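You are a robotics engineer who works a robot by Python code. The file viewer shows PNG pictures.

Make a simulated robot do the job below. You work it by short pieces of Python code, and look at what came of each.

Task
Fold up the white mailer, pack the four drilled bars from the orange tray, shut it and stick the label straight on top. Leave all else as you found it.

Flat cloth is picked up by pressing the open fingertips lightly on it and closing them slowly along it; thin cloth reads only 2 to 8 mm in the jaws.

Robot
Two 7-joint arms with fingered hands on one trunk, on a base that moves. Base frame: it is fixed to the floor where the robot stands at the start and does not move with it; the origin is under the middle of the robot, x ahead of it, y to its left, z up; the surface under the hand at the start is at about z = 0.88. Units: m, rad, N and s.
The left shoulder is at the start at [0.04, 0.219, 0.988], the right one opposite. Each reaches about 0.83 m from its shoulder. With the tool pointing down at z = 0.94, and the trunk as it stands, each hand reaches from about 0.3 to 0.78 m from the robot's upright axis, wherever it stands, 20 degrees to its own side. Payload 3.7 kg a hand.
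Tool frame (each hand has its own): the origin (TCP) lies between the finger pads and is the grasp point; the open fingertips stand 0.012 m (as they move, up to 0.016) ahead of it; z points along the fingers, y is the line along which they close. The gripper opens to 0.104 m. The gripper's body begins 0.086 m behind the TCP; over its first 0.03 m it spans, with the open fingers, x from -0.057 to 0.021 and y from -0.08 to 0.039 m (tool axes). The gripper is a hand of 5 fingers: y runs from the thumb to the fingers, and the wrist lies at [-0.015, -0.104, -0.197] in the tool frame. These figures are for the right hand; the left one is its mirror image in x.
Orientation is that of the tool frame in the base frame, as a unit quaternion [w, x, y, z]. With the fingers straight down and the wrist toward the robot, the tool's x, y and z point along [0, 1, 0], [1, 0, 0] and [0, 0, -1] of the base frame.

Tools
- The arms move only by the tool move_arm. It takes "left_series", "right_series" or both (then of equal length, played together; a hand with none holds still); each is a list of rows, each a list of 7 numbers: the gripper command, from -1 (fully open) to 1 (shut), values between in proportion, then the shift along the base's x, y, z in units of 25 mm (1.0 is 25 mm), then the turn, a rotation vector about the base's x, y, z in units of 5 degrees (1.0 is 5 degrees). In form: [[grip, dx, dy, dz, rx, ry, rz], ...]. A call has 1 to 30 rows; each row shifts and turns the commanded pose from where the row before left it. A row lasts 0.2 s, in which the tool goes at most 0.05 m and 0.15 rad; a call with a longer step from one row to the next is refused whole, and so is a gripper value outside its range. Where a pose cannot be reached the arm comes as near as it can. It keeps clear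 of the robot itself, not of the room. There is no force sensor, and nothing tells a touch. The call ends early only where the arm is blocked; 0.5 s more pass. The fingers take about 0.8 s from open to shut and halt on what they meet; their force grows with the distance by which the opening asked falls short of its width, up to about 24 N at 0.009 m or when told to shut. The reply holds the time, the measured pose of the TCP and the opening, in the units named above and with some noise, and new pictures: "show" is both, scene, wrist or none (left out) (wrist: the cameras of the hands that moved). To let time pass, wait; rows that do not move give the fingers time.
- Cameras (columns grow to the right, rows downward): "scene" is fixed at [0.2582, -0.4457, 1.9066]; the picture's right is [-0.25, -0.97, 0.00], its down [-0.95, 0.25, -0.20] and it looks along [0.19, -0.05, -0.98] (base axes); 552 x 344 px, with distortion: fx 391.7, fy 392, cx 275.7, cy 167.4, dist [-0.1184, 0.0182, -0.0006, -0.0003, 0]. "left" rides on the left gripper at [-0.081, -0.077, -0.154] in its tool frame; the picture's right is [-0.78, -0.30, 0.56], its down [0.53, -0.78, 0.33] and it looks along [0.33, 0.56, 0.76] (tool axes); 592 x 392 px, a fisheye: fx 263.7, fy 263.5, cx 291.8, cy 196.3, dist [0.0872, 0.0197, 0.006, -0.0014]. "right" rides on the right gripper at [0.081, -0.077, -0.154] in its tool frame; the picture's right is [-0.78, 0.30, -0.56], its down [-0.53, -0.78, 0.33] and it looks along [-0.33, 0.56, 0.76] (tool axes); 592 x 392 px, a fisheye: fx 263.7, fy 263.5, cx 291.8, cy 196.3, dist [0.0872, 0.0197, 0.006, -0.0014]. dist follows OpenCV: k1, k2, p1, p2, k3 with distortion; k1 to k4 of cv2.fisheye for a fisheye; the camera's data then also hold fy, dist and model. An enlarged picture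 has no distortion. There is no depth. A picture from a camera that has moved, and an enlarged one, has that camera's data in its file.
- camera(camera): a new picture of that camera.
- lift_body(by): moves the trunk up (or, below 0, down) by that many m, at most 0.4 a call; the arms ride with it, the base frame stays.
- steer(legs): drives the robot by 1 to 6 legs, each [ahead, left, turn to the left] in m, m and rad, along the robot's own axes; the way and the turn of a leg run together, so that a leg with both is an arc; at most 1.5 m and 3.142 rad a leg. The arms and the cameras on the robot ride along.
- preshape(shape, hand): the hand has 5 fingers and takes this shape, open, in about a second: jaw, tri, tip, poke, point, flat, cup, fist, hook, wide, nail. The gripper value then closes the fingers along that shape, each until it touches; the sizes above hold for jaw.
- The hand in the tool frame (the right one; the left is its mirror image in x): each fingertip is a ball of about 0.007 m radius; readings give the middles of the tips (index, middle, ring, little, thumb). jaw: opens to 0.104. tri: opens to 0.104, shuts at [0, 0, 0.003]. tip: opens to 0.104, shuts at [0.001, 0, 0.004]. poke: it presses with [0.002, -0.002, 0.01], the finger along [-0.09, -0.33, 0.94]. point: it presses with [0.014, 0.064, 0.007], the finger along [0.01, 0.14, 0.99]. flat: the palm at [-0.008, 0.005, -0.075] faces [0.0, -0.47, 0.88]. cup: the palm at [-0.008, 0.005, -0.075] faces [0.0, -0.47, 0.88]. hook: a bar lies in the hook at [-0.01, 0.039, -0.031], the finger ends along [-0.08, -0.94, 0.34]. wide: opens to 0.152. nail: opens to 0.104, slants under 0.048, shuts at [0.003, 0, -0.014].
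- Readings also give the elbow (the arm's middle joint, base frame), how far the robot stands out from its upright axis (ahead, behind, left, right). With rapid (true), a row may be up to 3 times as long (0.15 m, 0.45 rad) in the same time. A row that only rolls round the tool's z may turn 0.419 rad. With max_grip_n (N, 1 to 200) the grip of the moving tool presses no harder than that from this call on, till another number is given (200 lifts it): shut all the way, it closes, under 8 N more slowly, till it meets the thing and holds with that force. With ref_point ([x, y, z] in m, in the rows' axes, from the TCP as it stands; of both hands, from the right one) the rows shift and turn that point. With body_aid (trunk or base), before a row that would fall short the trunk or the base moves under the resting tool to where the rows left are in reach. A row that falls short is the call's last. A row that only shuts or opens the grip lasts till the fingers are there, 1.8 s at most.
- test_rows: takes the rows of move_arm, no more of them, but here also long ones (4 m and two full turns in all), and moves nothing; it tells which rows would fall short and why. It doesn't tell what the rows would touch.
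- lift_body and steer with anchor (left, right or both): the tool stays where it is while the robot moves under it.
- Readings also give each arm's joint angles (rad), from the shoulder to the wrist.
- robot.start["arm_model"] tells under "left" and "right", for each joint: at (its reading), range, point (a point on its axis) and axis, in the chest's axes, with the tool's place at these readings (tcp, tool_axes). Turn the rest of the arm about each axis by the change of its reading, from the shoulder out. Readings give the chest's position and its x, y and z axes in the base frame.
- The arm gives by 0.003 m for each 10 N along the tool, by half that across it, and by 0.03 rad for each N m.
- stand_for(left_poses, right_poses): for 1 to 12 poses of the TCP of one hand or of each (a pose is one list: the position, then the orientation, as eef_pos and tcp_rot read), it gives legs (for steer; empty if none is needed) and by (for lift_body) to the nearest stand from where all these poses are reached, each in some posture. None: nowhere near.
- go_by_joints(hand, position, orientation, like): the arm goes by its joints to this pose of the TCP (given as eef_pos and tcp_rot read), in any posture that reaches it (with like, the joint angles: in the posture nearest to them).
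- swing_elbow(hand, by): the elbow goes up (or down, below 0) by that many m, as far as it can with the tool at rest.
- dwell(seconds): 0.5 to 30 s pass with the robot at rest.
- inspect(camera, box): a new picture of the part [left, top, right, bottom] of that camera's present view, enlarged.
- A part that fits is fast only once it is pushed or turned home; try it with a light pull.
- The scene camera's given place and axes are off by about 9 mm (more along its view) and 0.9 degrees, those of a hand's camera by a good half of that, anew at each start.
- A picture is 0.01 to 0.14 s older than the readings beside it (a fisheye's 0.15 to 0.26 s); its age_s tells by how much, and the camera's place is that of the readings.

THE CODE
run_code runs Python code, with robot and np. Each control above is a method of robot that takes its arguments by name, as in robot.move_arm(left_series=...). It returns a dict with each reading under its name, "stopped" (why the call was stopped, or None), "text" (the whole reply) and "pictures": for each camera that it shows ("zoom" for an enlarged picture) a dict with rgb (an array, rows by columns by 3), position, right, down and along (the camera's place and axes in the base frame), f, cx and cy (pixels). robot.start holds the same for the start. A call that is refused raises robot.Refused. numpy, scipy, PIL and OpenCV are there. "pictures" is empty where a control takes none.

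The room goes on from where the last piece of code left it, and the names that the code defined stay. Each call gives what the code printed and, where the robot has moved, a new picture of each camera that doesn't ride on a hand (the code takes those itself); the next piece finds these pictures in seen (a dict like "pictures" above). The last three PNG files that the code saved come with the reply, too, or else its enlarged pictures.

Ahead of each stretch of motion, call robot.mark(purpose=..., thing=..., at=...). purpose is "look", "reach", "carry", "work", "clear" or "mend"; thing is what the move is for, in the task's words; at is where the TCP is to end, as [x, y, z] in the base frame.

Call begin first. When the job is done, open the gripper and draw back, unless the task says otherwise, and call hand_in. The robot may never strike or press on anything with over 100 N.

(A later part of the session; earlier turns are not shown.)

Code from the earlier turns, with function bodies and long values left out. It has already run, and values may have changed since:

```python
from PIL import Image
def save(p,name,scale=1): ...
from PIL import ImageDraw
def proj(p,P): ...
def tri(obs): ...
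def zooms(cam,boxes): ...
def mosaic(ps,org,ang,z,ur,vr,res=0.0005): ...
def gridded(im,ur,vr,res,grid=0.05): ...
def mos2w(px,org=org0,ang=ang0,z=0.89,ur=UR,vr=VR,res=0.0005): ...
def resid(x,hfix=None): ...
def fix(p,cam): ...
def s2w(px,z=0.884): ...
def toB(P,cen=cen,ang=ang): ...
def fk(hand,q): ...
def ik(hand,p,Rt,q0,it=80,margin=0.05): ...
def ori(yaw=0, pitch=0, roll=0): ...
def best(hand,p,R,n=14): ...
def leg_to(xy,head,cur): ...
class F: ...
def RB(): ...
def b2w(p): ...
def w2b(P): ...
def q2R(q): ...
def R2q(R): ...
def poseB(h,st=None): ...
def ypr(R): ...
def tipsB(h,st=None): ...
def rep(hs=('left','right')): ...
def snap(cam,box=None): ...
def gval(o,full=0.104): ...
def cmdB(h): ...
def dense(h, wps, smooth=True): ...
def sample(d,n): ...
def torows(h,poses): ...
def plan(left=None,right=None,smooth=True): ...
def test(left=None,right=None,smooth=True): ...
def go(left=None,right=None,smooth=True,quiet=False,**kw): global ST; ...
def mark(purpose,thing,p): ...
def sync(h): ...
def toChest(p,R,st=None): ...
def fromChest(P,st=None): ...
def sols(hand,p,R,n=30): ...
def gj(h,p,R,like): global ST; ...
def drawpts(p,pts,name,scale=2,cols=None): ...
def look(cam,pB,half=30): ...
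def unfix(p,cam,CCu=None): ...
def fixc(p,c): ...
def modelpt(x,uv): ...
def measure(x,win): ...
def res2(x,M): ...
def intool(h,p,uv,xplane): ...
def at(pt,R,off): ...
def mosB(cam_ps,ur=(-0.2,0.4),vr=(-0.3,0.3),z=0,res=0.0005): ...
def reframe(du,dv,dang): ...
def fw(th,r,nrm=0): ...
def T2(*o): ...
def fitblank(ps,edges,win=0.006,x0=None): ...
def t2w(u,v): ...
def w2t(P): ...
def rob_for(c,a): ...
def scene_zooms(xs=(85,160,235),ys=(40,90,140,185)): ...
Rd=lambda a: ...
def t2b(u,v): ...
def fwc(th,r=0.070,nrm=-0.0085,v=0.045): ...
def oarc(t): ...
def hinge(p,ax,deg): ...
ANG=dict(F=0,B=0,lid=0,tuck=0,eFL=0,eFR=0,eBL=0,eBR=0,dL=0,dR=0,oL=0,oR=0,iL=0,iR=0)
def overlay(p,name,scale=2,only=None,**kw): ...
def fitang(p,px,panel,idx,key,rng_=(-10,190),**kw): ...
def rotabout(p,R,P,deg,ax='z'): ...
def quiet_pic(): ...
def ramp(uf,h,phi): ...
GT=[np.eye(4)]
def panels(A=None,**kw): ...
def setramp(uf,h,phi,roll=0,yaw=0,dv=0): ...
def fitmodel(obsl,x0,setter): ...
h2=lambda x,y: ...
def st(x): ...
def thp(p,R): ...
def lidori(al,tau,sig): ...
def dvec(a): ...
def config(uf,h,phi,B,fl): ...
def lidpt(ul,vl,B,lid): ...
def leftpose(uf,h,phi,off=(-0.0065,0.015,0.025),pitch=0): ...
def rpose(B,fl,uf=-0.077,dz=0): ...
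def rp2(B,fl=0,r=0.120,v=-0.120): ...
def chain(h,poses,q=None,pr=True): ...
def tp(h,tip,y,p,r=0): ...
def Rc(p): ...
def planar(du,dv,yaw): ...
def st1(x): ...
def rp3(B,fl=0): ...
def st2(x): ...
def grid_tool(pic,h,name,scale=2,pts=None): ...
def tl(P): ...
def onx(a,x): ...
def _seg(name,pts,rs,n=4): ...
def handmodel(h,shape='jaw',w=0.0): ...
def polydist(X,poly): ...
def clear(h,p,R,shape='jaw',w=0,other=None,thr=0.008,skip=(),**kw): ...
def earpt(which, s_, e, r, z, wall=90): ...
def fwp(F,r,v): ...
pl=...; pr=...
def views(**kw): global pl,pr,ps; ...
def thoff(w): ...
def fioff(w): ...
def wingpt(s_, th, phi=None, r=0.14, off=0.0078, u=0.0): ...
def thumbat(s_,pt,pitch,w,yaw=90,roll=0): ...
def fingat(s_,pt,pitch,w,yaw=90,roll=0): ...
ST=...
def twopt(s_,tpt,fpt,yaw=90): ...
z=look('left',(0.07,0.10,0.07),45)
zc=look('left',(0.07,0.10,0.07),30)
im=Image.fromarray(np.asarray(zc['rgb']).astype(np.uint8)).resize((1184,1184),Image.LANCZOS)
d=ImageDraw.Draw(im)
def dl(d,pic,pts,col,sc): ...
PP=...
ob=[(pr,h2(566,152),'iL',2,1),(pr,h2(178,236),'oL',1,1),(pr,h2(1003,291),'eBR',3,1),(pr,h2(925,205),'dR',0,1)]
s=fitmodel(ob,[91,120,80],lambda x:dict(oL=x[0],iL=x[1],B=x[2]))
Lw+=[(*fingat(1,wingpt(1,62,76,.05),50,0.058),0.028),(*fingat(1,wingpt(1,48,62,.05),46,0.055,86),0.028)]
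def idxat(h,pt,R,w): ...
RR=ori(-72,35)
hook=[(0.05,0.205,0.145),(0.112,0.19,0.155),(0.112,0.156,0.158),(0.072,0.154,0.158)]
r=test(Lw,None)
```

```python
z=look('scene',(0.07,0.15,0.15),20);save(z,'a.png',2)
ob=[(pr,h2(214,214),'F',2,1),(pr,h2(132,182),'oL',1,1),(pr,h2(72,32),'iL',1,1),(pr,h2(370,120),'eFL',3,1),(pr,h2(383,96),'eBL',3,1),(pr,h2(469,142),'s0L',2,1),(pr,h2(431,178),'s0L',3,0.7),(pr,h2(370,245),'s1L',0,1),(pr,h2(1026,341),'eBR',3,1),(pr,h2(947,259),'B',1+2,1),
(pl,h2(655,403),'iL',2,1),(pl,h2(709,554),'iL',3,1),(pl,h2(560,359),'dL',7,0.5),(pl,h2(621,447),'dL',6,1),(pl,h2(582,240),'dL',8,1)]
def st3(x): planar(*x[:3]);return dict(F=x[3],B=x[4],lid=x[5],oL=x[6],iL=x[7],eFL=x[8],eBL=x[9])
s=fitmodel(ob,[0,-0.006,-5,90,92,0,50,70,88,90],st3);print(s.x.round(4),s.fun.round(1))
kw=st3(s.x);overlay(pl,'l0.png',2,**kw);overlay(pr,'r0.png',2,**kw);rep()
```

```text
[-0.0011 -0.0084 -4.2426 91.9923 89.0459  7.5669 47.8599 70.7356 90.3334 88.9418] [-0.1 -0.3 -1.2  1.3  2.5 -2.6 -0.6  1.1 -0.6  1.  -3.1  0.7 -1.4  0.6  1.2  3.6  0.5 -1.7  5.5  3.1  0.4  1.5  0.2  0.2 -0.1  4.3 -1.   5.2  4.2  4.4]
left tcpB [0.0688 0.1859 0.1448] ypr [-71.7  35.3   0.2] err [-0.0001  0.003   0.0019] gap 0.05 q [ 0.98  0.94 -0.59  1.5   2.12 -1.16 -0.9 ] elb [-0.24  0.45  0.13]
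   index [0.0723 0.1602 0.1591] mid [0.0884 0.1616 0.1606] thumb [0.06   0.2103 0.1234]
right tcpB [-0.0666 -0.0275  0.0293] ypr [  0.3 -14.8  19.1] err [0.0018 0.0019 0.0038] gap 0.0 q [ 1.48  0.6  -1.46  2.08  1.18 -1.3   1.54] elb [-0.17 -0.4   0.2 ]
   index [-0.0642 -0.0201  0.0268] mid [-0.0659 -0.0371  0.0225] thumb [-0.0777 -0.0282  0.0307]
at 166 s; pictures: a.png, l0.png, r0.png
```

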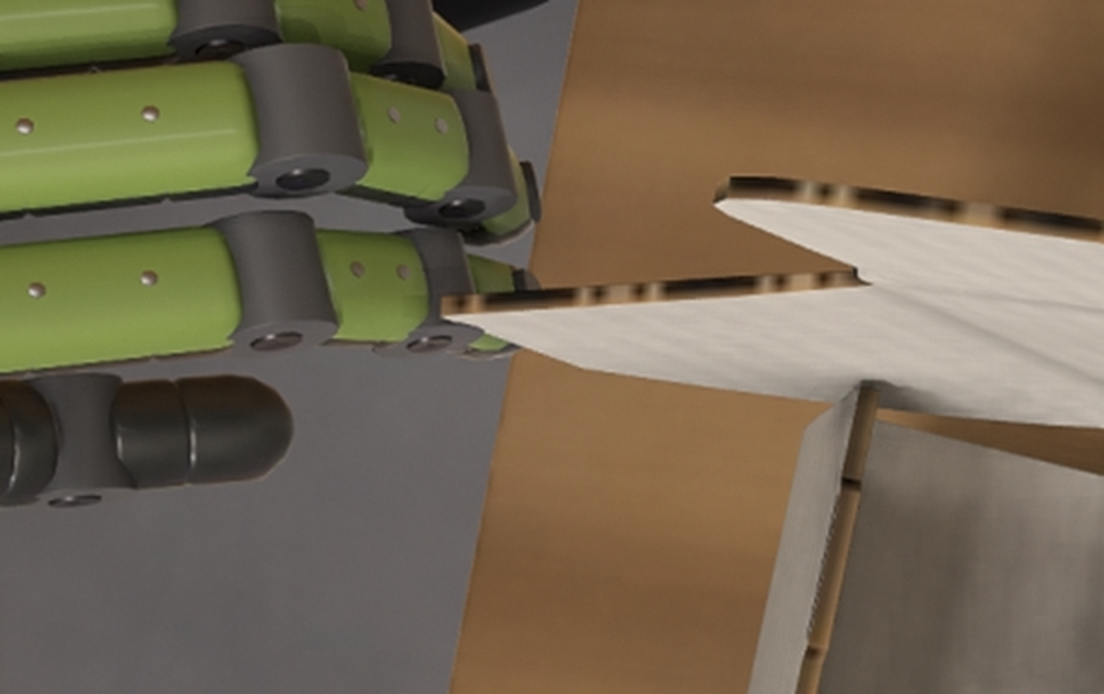

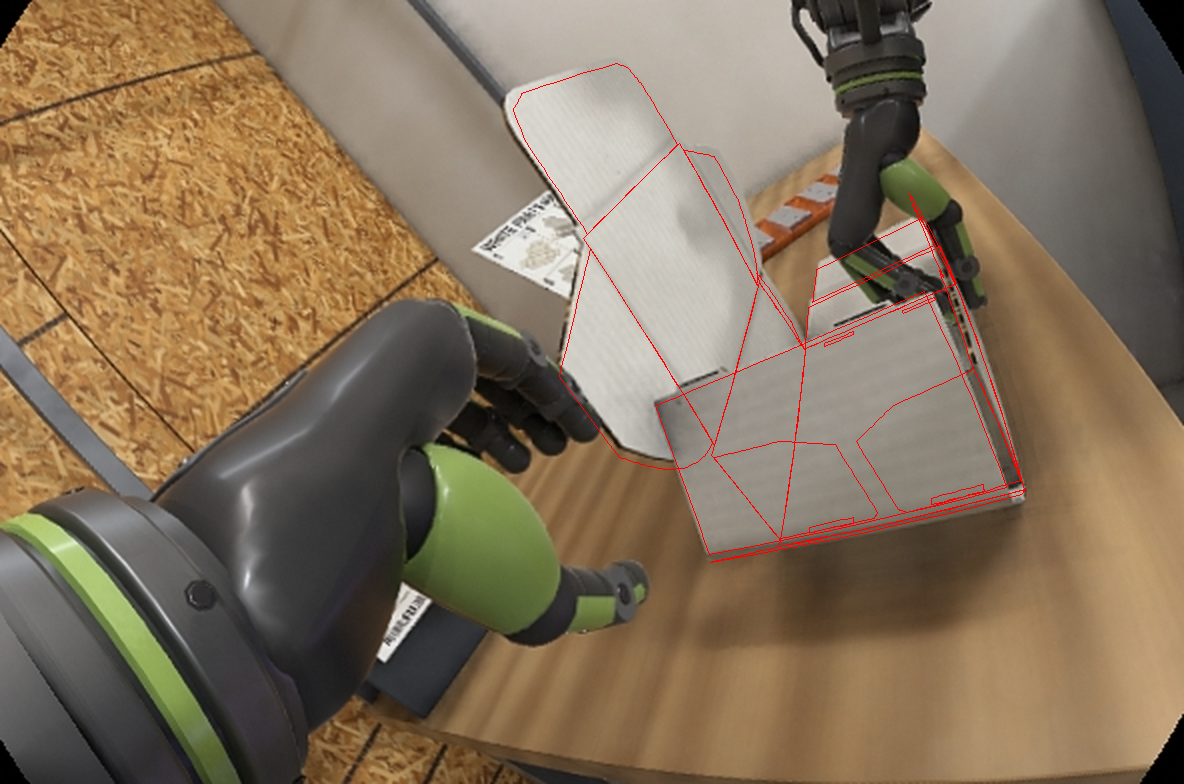

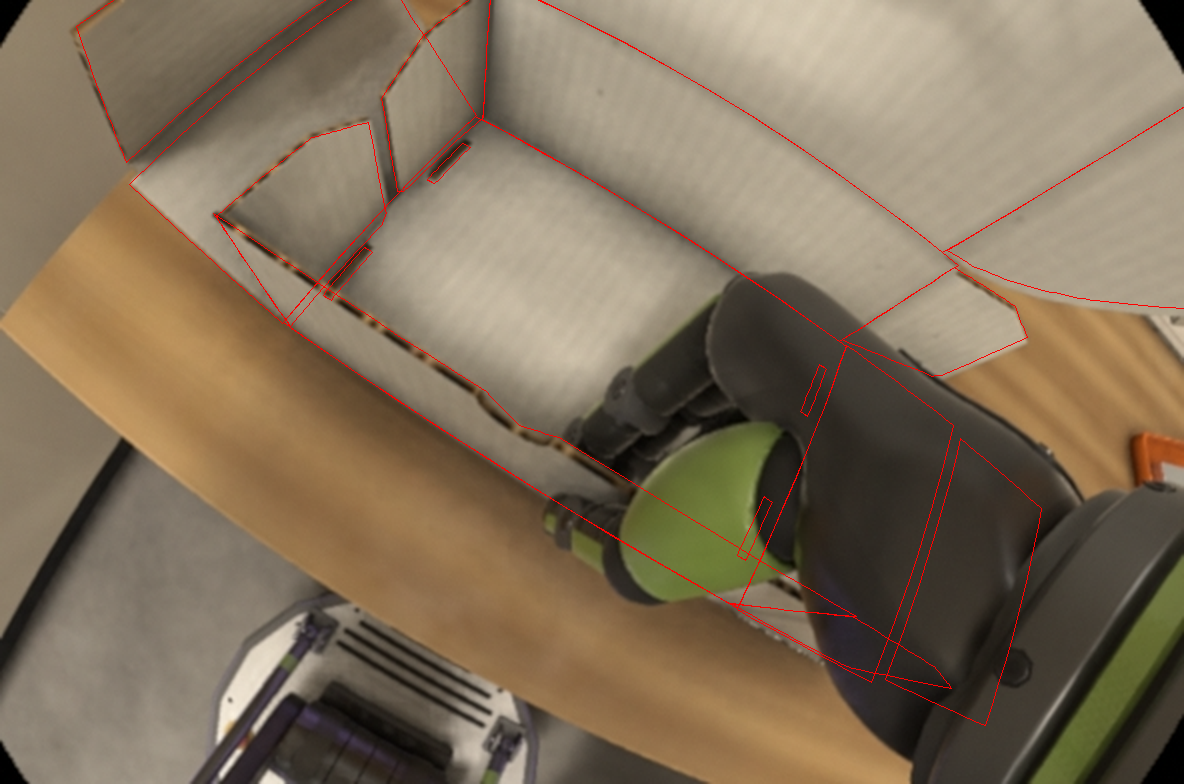

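```python
reframe(*s.x[:3]);GT[0]=np.eye(4);ANG.update(F=91,B=89,lid=0,oL=48,iL=70,eFL=90,eBL=89)
p0,R0_,_=cmdB('left')
Lw=[(p0+[0.014,0.006,0],R0_,gval(0.05),-2),(p0+[0.016,0.03,0],R0_,gval(0.05),-2),(*idxat('left',(0.04,0.2,0.135),ori(-80,44),0.055),0.035),(*fingat(1,wingpt(1,46,62,.05),50,0.058,88),0.035)]
r=test(Lw,None)
if 'every row' in r['text']:
    mark('reach','left wing of the white mailer',Lw[-1][0])
    go(Lw,None,show='none')
    views()
```

```text
9 rows: every row is in reach
left fingertips at the last pose, as now bent (base frame): [[0.499, -0.096, 0.989], [0.513, -0.105, 0.992], [0.53, -0.109, 0.994], [0.546, -0.105, 1.004], [0.518, -0.061, 0.942]]
9 rows, t 168.8
left tcpB [-0.0015  0.1838  0.0873] ypr [-87.9  50.    0.3] err [-0.0006 -0.0001  0.0002] gap 0.0571 q [ 0.74  0.83 -0.47  1.35  2.43 -1.44 -1.32] elb [-0.28  0.42  0.08]
   index [-0.0076  0.1573  0.1128] mid [0.0095 0.1574 0.1122] thumb [-0.0021  0.2059  0.0568]
at 169 s; pictures: scene, l0.png, r0.png, s0.png
```

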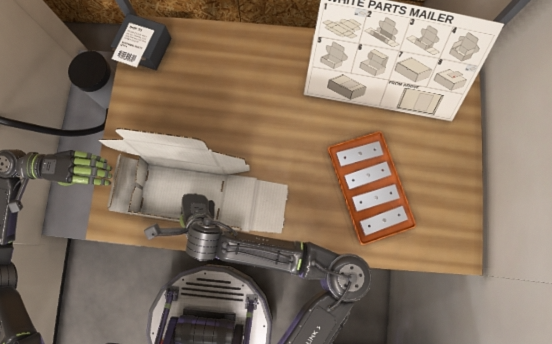

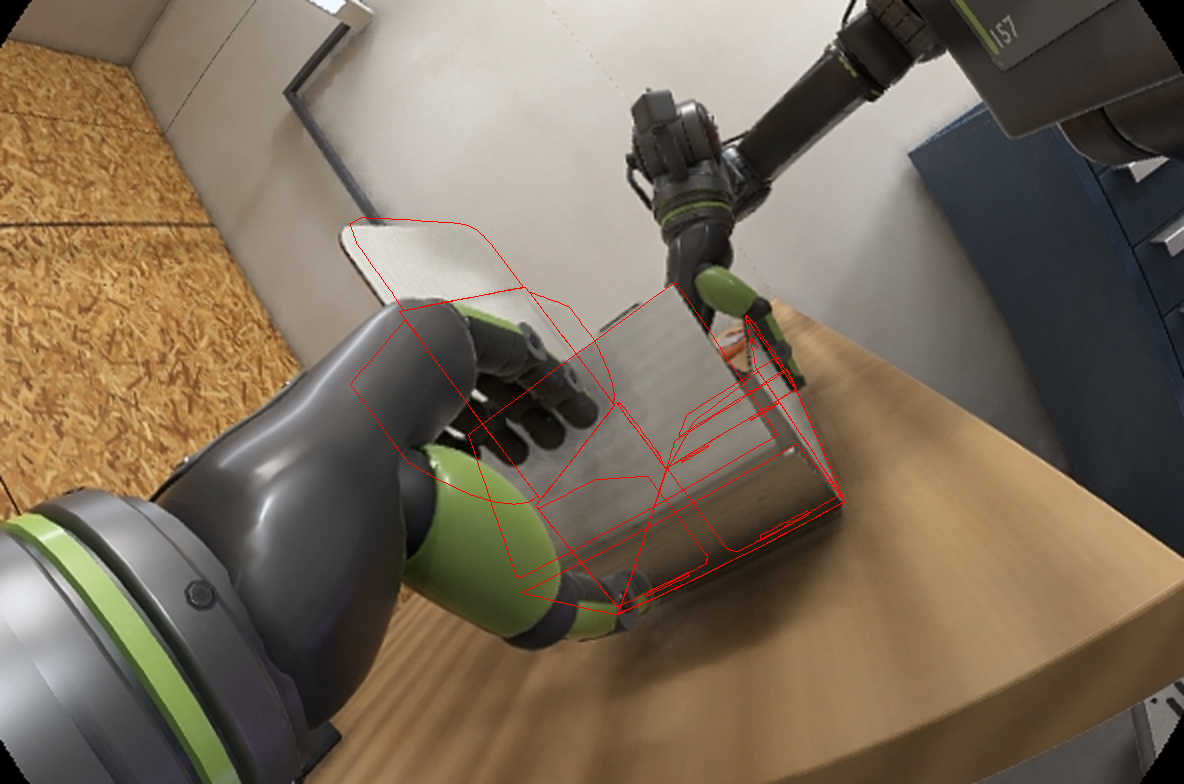

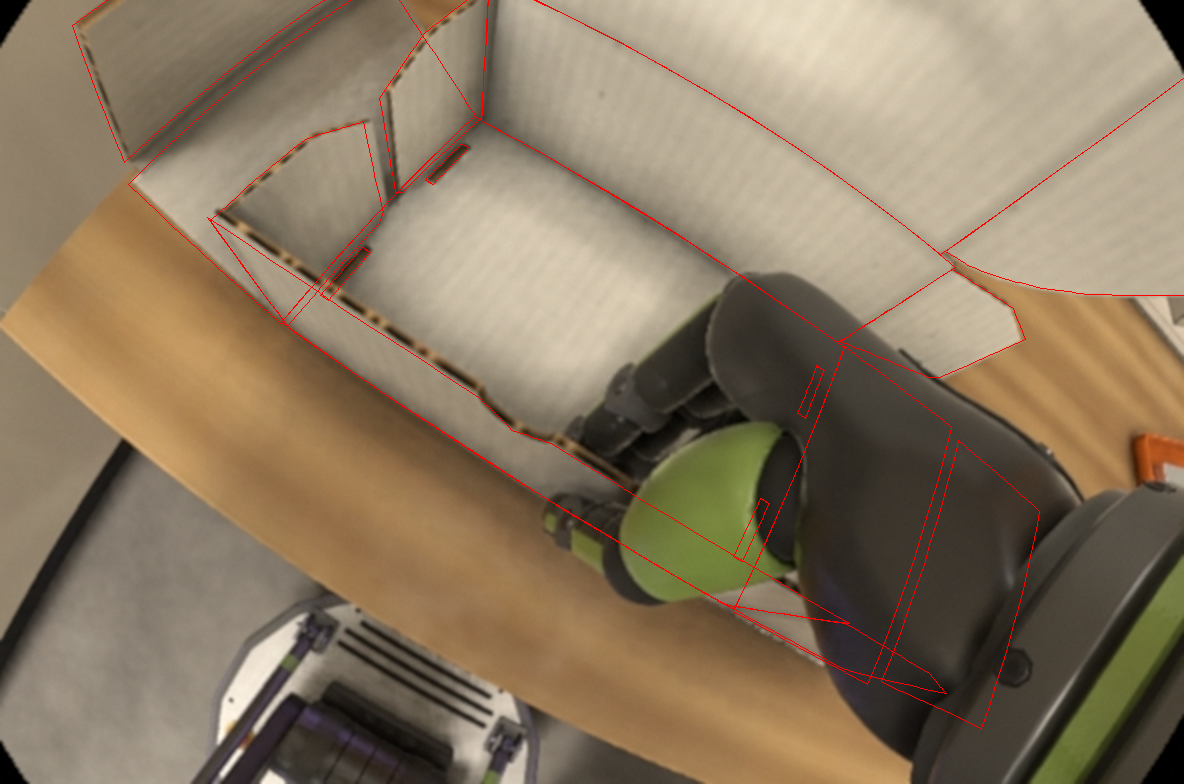

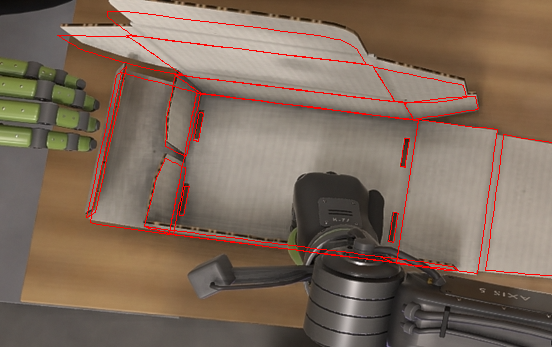

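```python
U=-0.005
Lw=[(*fingat(1,wingpt(1,64,80,.05,u=U),50,0.058),0.025)]
for th,phi,rt,rf in [(79,80,.06,.05),(89,86,.058,.05),(89,110,.055,.05),(89,136,.05,.05)]:
    p_,R_,w,pt=twopt(1,wingpt(1,th,None,rt,u=U),wingpt(1,th,phi,rf,u=U));Lw.append((p_,R_,gval(w+0.001),0.018))
r=test(Lw,None)
if 'every row' in r['text']:
    mark('work','left wing of the white mailer',Lw[-1][0])
    go(Lw,None,show='none');print(w)
    views(oL=89,iL=136)
```

```text
10 rows: every row is in reach
left fingertips at the last pose, as now bent (base frame): [[0.454, -0.195, 0.931], [0.47, -0.201, 0.931], [0.486, -0.207, 0.934], [0.498, -0.215, 0.947], [0.487, -0.129, 0.931]]
10 rows, t 171.3
left tcpB [-0.0043  0.0915  0.0525] ypr [-90.3   1.1  -0.3] err [ 0.0007  0.0006 -0.0001] gap 0.0412 q [ 1.22  0.68 -0.97  1.63  1.76 -1.45 -0.74] elb [-0.2   0.38  0.15]
   index [-0.01    0.0653  0.0503] mid [0.0067 0.0637 0.0506] thumb [-0.0036  0.1176  0.0493]
0.03963410551092655
at 172 s; pictures: scene, l0.png, r0.png, s0.png
```

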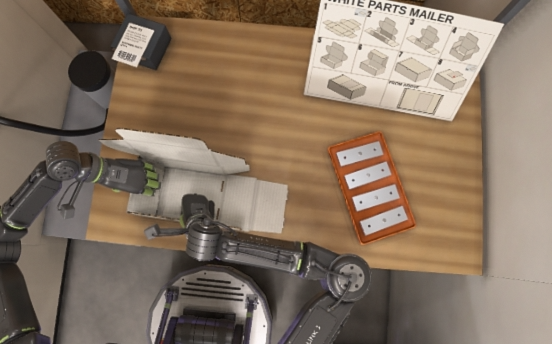

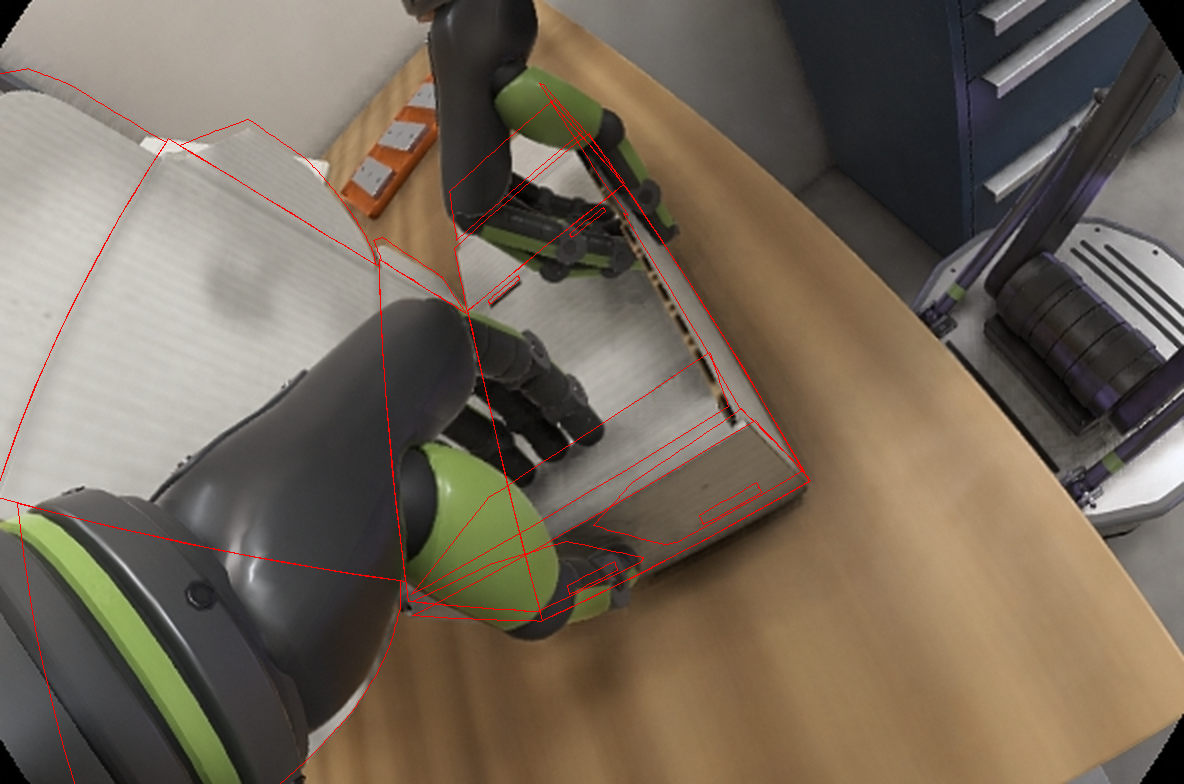

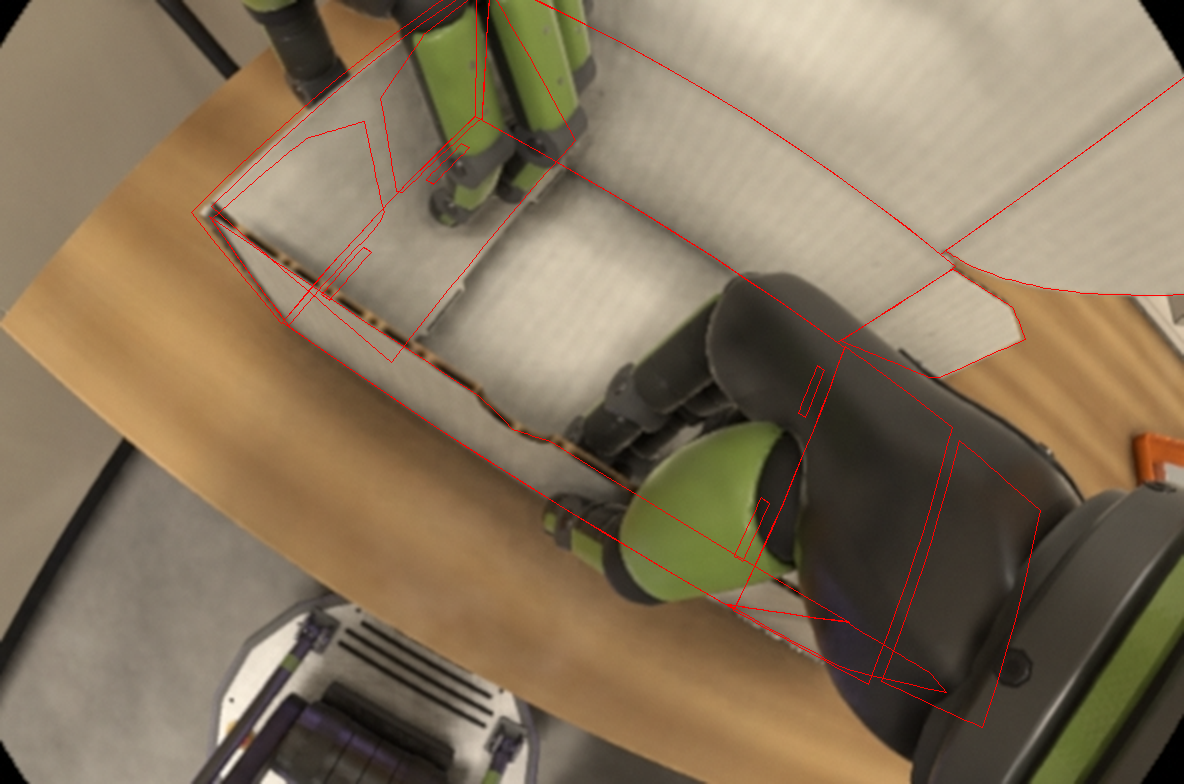

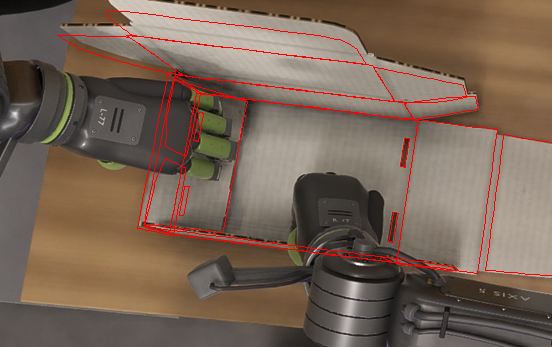

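```python
Lw=[]
for th,phi,rt,rf in [(89,156,.04,.052),(89.5,170,.031,.053)]:
    p_,R_,w,pt=twopt(1,wingpt(1,th,None,rt,u=U),wingpt(1,th,phi,rf,u=U));Lw.append((p_,R_,gval(w),-2));print(p_,pt,w)
Lw+=[((U,0.1062,0.0275),ori(-90,-3),gval(0.006),-2),(None,None,1,-1),(None,None,1,-2)]
r=test(Lw,None)
if 'every row' in r['text']:
    mark('work','left inner wall of the white mailer',Lw[2][0])
    go(Lw,None,show='none');print(ST['text'][-600:])
    views(oL=90,iL=180)
    z=look('right',(0,0.1,0.01),60);save(z,'a.png',2)
```

```text
[-0.005   0.0962  0.04  ] -5.481522968151492 0.028199108509221048
[-0.005   0.1015  0.0316] -5.326045843345619 0.016822591047085972
9 rows: every row is in reach
left fingertips at the last pose, as now bent (base frame): [[0.464, -0.169, 0.904], [0.48, -0.176, 0.905], [0.497, -0.18, 0.908], [0.509, -0.188, 0.92], [0.488, -0.127, 0.909]]
9 rows, t 173.7
left tcpB [-0.0049  0.1067  0.0357] ypr [-89.8  -2.9   0.3] err [0.0001 0.0005 0.0082] gap 0.0143 q [ 1.21  0.7  -1.    1.64  1.71 -1.46 -0.74] elb [-0.2   0.38  0.15]
   index [-0.0123  0.0966  0.0335] mid [0.0059 0.0955 0.0328] thumb [-0.0054  0.1146  0.036 ]
e: jaw
right_fingertips: [[0.0061, 0.0036, 0.004], [-0.0096, 0.0044, 0.0025], [-0.0267, -0.0005, -0.0012], [-0.0428, 0.003, -0.0123], [0.0003, -0.01, 0.0033]]
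right_joint angles: [1.477, 0.593, -1.459, 2.079, 1.178, -1.292, 1.534]
right_elbow: [0.1633, -0.5753, 1.0867]
left joints allow a turn about the tool's z of: [2.269, -3.491]
trunk travel left (down, up): [-0.345, 0.126]
robot x, y, heading: [-0.0006, -0.1121, -0.348]
stands out: [0.538, 0.376, 0.489, 0.443]
chest position: [-0.0049, -0.11, 1.1093]
chest axes: [[0.9414, -0.3374, -0.0001], [0.3374, 0.9414, -0.0008], [0.0004, 0.0007, 1.0]]
at 174 s; pictures: scene, r0.png, s0.png, a.png
```

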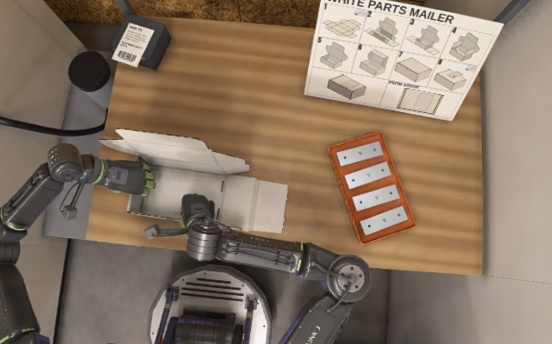

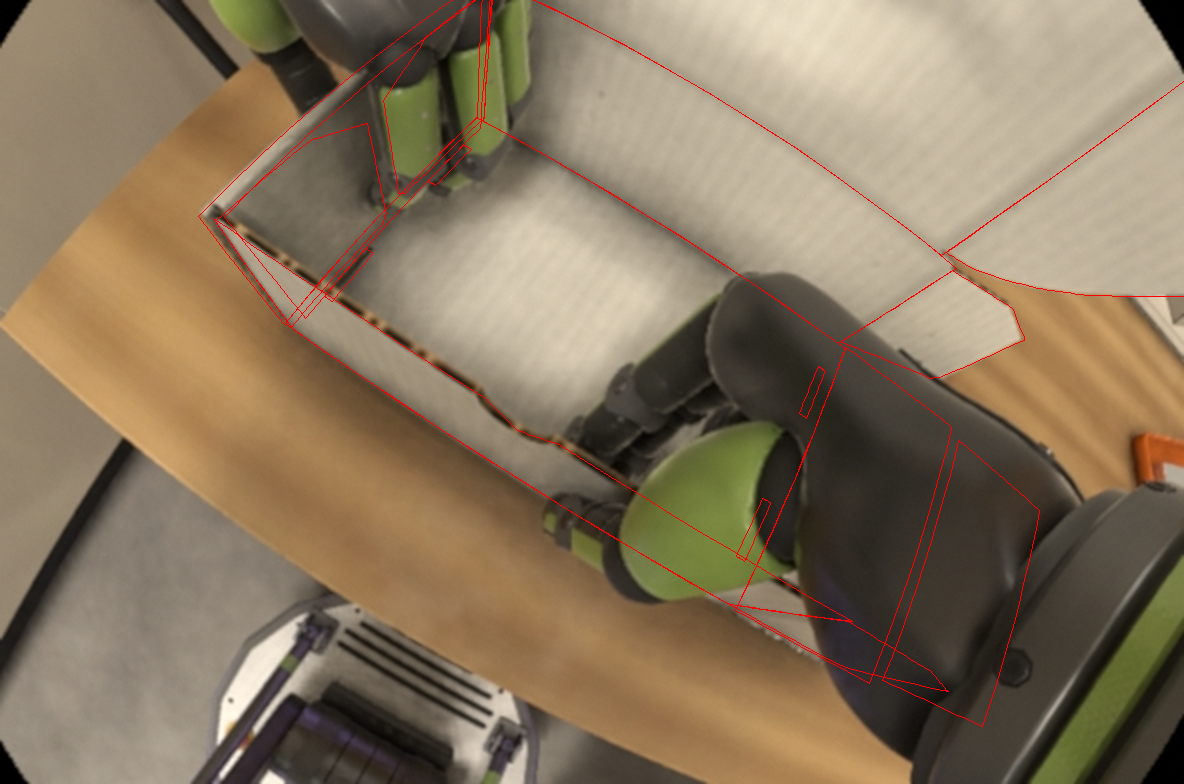

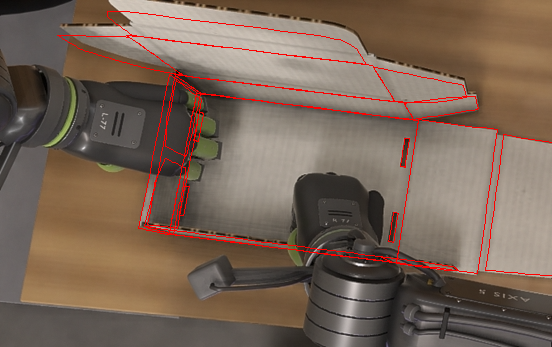

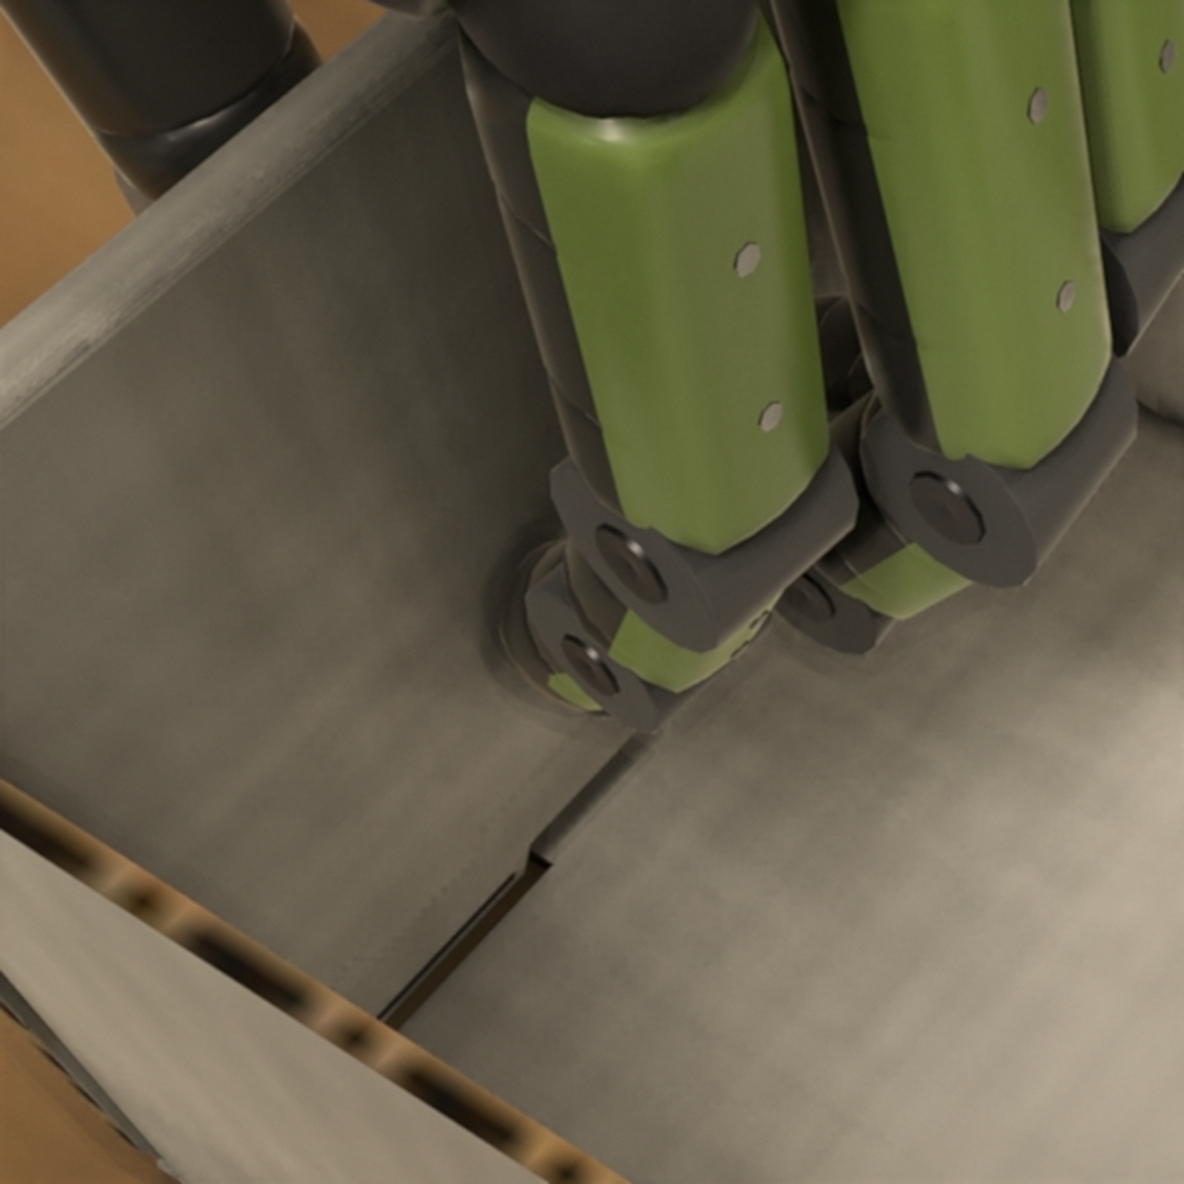

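```python
print(ST['text'][:400]); print([k for k in ST.keys()])
g=gval(0.05)
Lw=[((U,0.1062,0.0345),None,gval(0.02),-1),((U,0.1062,0.036),None,g,-2),((U,0.108,0.10),ori(-88,2),g,0.03)]
mark('clear','left wall of the white mailer',Lw[-1][0])
go(Lw,None,show='none');print(ST['text'][:100])
views(oL=90,iL=180)
z=look('right',(0,0.1,0.01),60);save(z,'a.png',2)
```

```text
clock: 173.7
left_eef_pos: [0.4794, -0.1489, 0.9177]
left_tcp_rot: [-0.024, 0.982, -0.186, 0.007]
left_finger_gap: 0.0143
left_shape: jaw
left_fingertips: [[-0.0074, 0.0101, 0.0017], [0.0108, 0.0113, 0.0024], [0.0284, 0.0117, -0.0007], [0.0418, 0.0127, -0.0125], [-0.0005, -0.008, 0.0001]]
left_joint angles: [1.206, 0.698, -1.002, 1.635, 1.707, -1.464, -0.744]
left_elbow: [0.3956, 0.1821, 1.0304]
r
['stopped', 'text', 'clock', 'left_eef_pos', 'left_tcp_rot', 'left_finger_gap', 'left_shape', 'left_fingertips', 'left_joint angles', 'left_elbow', 'right_eef_pos', 'right_tcp_rot', 'right_finger_gap', 'right_shape', 'right_fingertips', 'right_joint angles', 'right_elbow', "left joints allow a turn about the tool's z of", 'trunk travel left (down, up)', 'robot x, y, heading', 'stands out', 'chest position', 'chest axes', 'pictures']
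6 rows, t 176.0
left tcpB [-0.0061  0.1086  0.1027] ypr [-88.3   2.2   0.3] err [-0.0011  0.0006  0.0027] gap 0.0499 q [ 1.28  0.71 -0.91  1.63  1.81 -1.52 -0.68] elb [-0.2   0.39  0.17]
   index [-0.011   0.077   0.0995] mid [0.0068 0.0783 0.1005] thumb [-0.0071  0.1412  0.0989]
clock: 176.0
left_eef_pos: [0.479, -0.1466, 0.9847]
left_tcp_rot: [0.019, 0.985, -0.173, -0.001]
lef
at 176 s; pictures: scene, r0.png, s0.png, a.png
```

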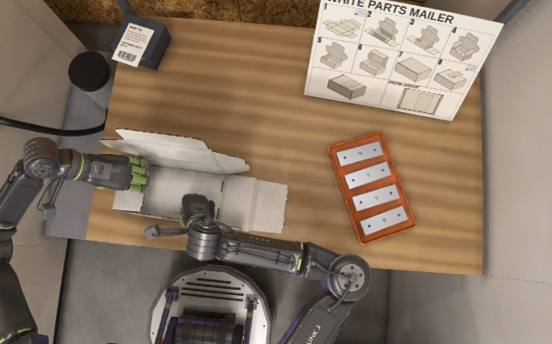

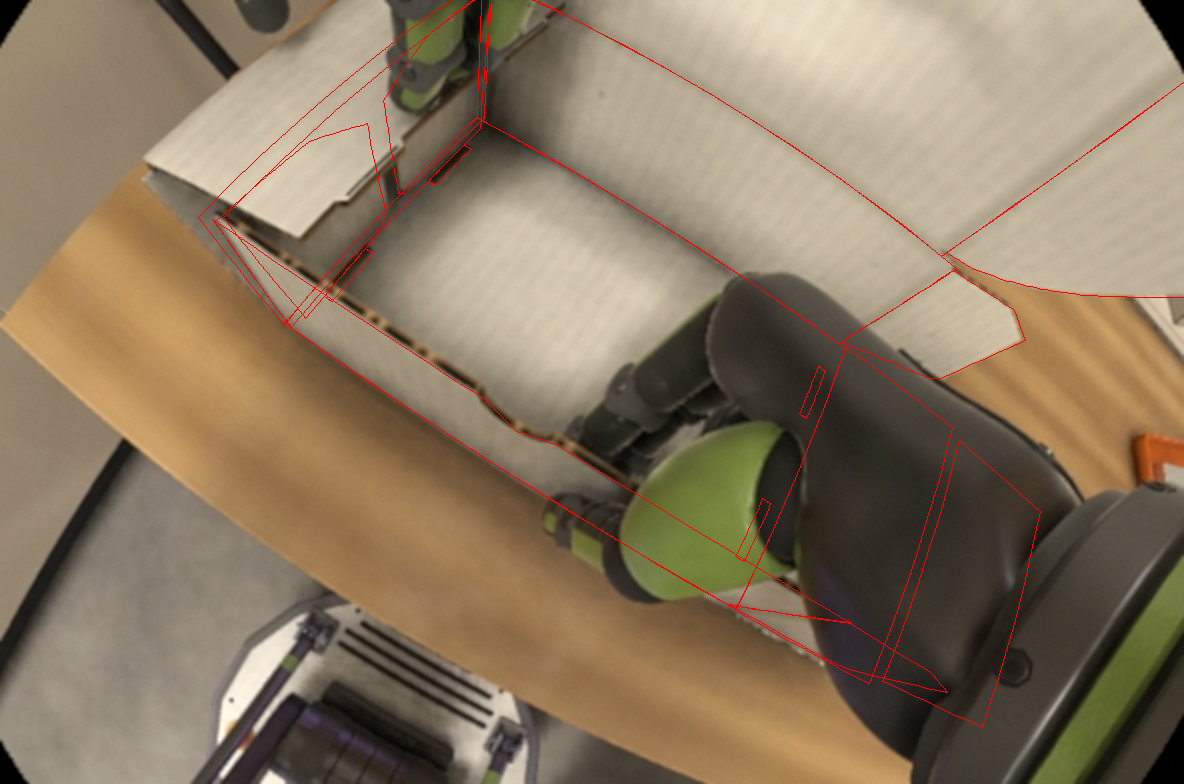

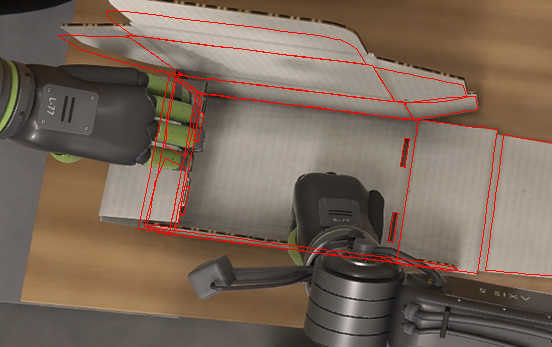

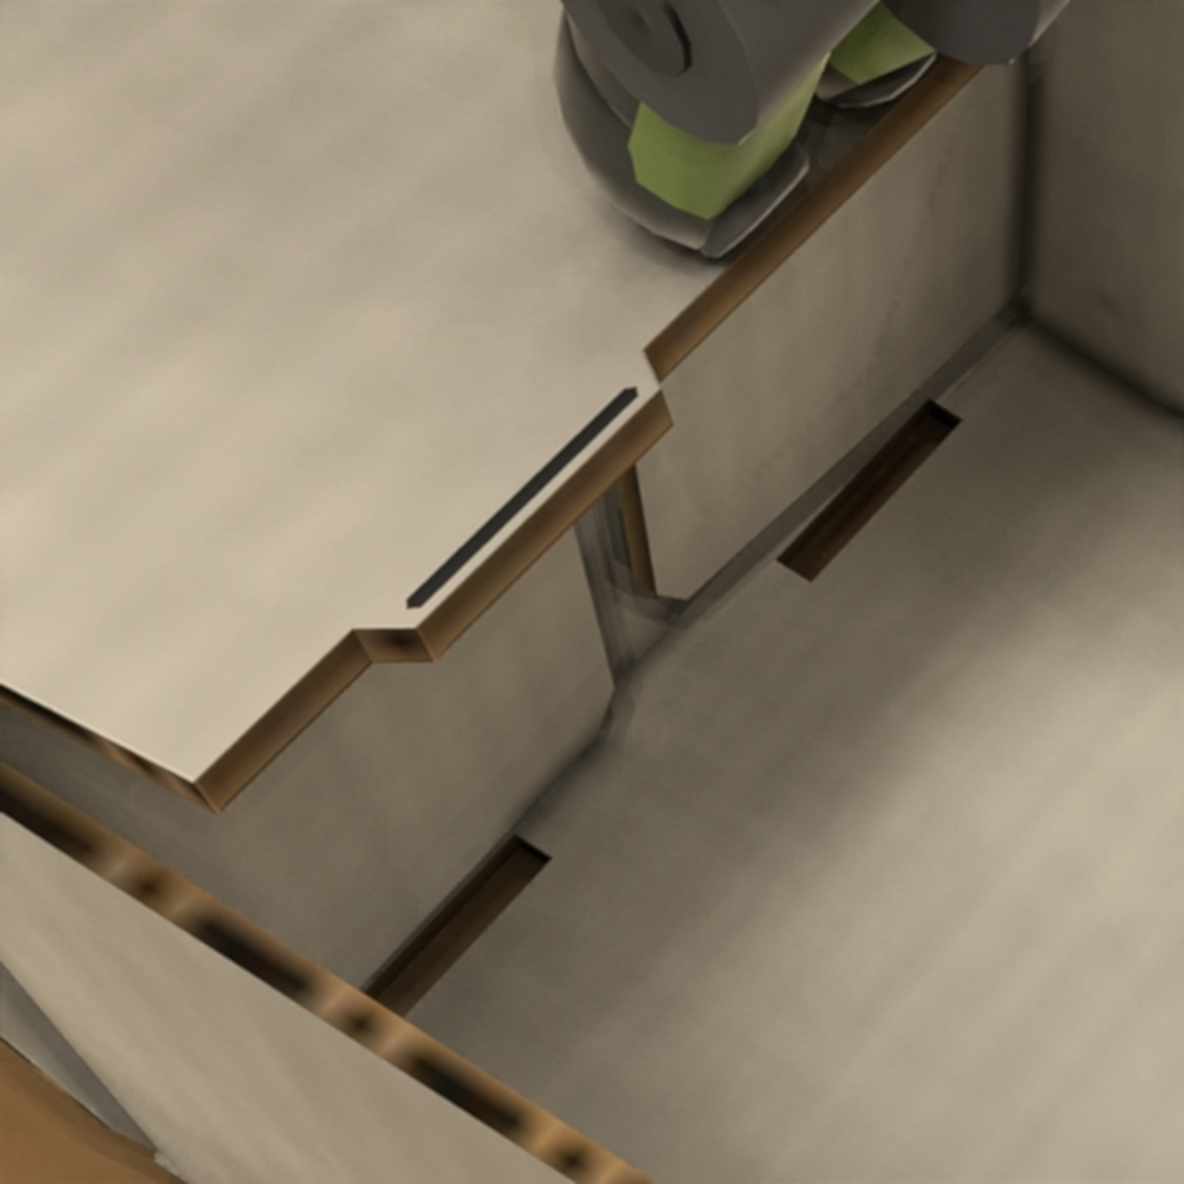

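```python
f0=np.array([U,0.083,0.098])
Lw=[(*fingat(1,f0,8,0.078),-2),(*fingat(1,f0,36,0.078),-4)]
for th,phi,rt,rf in [(76,95,.054,.058),(89,100,.052,.052),(89.5,118,.046,.046),(90,138,.04,.04),(90,157,.039,.035),(90,170,.039,.033)]:
    p_,R_,w,pt=twopt(1,wingpt(1,th,None,rt,u=U),wingpt(1,th,phi,rf,u=U));Lw.append((p_,R_,gval(w),-1.5 if phi<160 else -2));print(th,phi,p_,round(pt),round(w,3),clear('left',p_,R_,'jaw',w,oL=th,iL=phi,skip=('eFL','eBL'),thr=0.003))
Lw+=[((U,0.1062,0.045),ori(-90,18),gval(0.006),-2),(None,None,1,-1),((U,0.1056,0.036),None,1,-3)]
r=test(Lw,None)
if 'every row' in r['text']:
    mark('mend','left inner wall of the white mailer',Lw[-1][0])
    go(Lw,None,show='none');print(ST['text'][:200],[k for k in ST.keys()][-6:])
    views(oL=90,iL=180)
    z=look('right',(-0.01,0.1,0.005),35);save(z,'a.png',2)
```

```text
76 95 [-0.005   0.1012  0.0763] 38 0.063 thumb/oL:0(z50) index/iL:-2(z97) middle/iL:-2(z97) ring/iL:2(z101)
89 100 [-0.005   0.0869  0.0692] 25 0.057 thumb/oL:0(z51) index/iL:-2(z80) middle/iL:-2(z80) ring/iL:2(z85)
89.5 118 [-0.005   0.0898  0.0589] 20 0.047 thumb/oL:0(z45) index/iL:-1(z66) middle/iL:-1(z66) ring/iL:2(z70)
90 138 [-0.005   0.0948  0.0503] 19 0.035 thumb/oL:0(z39) index/iL:-1(z54) middle/iL:-1(z54) ring/iL:2(z58)
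90 157 [-0.005   0.1005  0.0469] 18 0.022 thumb/oL:0(z38) index/iL:-0(z49) middle/iL:-0(z49) ring/iL:1(z53) little/iL:3(z66)
90 170 [-0.005   0.1041  0.0455] 17 0.014 thumb/oL:0(z38) index/iL:0(z46) middle/iL:0(z46) ring/iL:1(z50) little/iL:-0(z63)
22 rows: every row is in reach
left fingertips at the last pose, as now bent (base frame): [[0.461, -0.177, 0.924], [0.477, -0.182, 0.924], [0.493, -0.189, 0.928], [0.506, -0.193, 0.94], [0.49, -0.121, 0.905]]
22 rows, t 180.7
left tcpB [-0.0031  0.108   0.0498] ypr [-90.3  18.2   0.7] err [0.0019 0.0024 0.0138] gap 0.0188 q [ 1.03  0.78 -0.83  1.59  1.97 -1.33 -0.97] elb [-0.24  0.4   0.12]
   index [-0.0087  0.0958  0.0508] mid [0.008  0.095  0.0519] thumb [-0.0031  0.1144  0.0501]
clock: 180.7
left_eef_pos: [0.4816, -0.1483, 0.9318]
left_tcp_rot: [0.156, 0.969, -0.189, -0.024]
left_finger_gap: 0.0188
left_shape: jaw
left_fingertips: [[-0.0055, 0.012, 0.0028], [0.0112, 0.0129, 0 ['trunk travel left (down, up)', 'robot x, y, heading', 'stands out', 'chest position', 'chest axes', 'pictures']
at 181 s; pictures: scene, r0.png, s0.png, a.png
```

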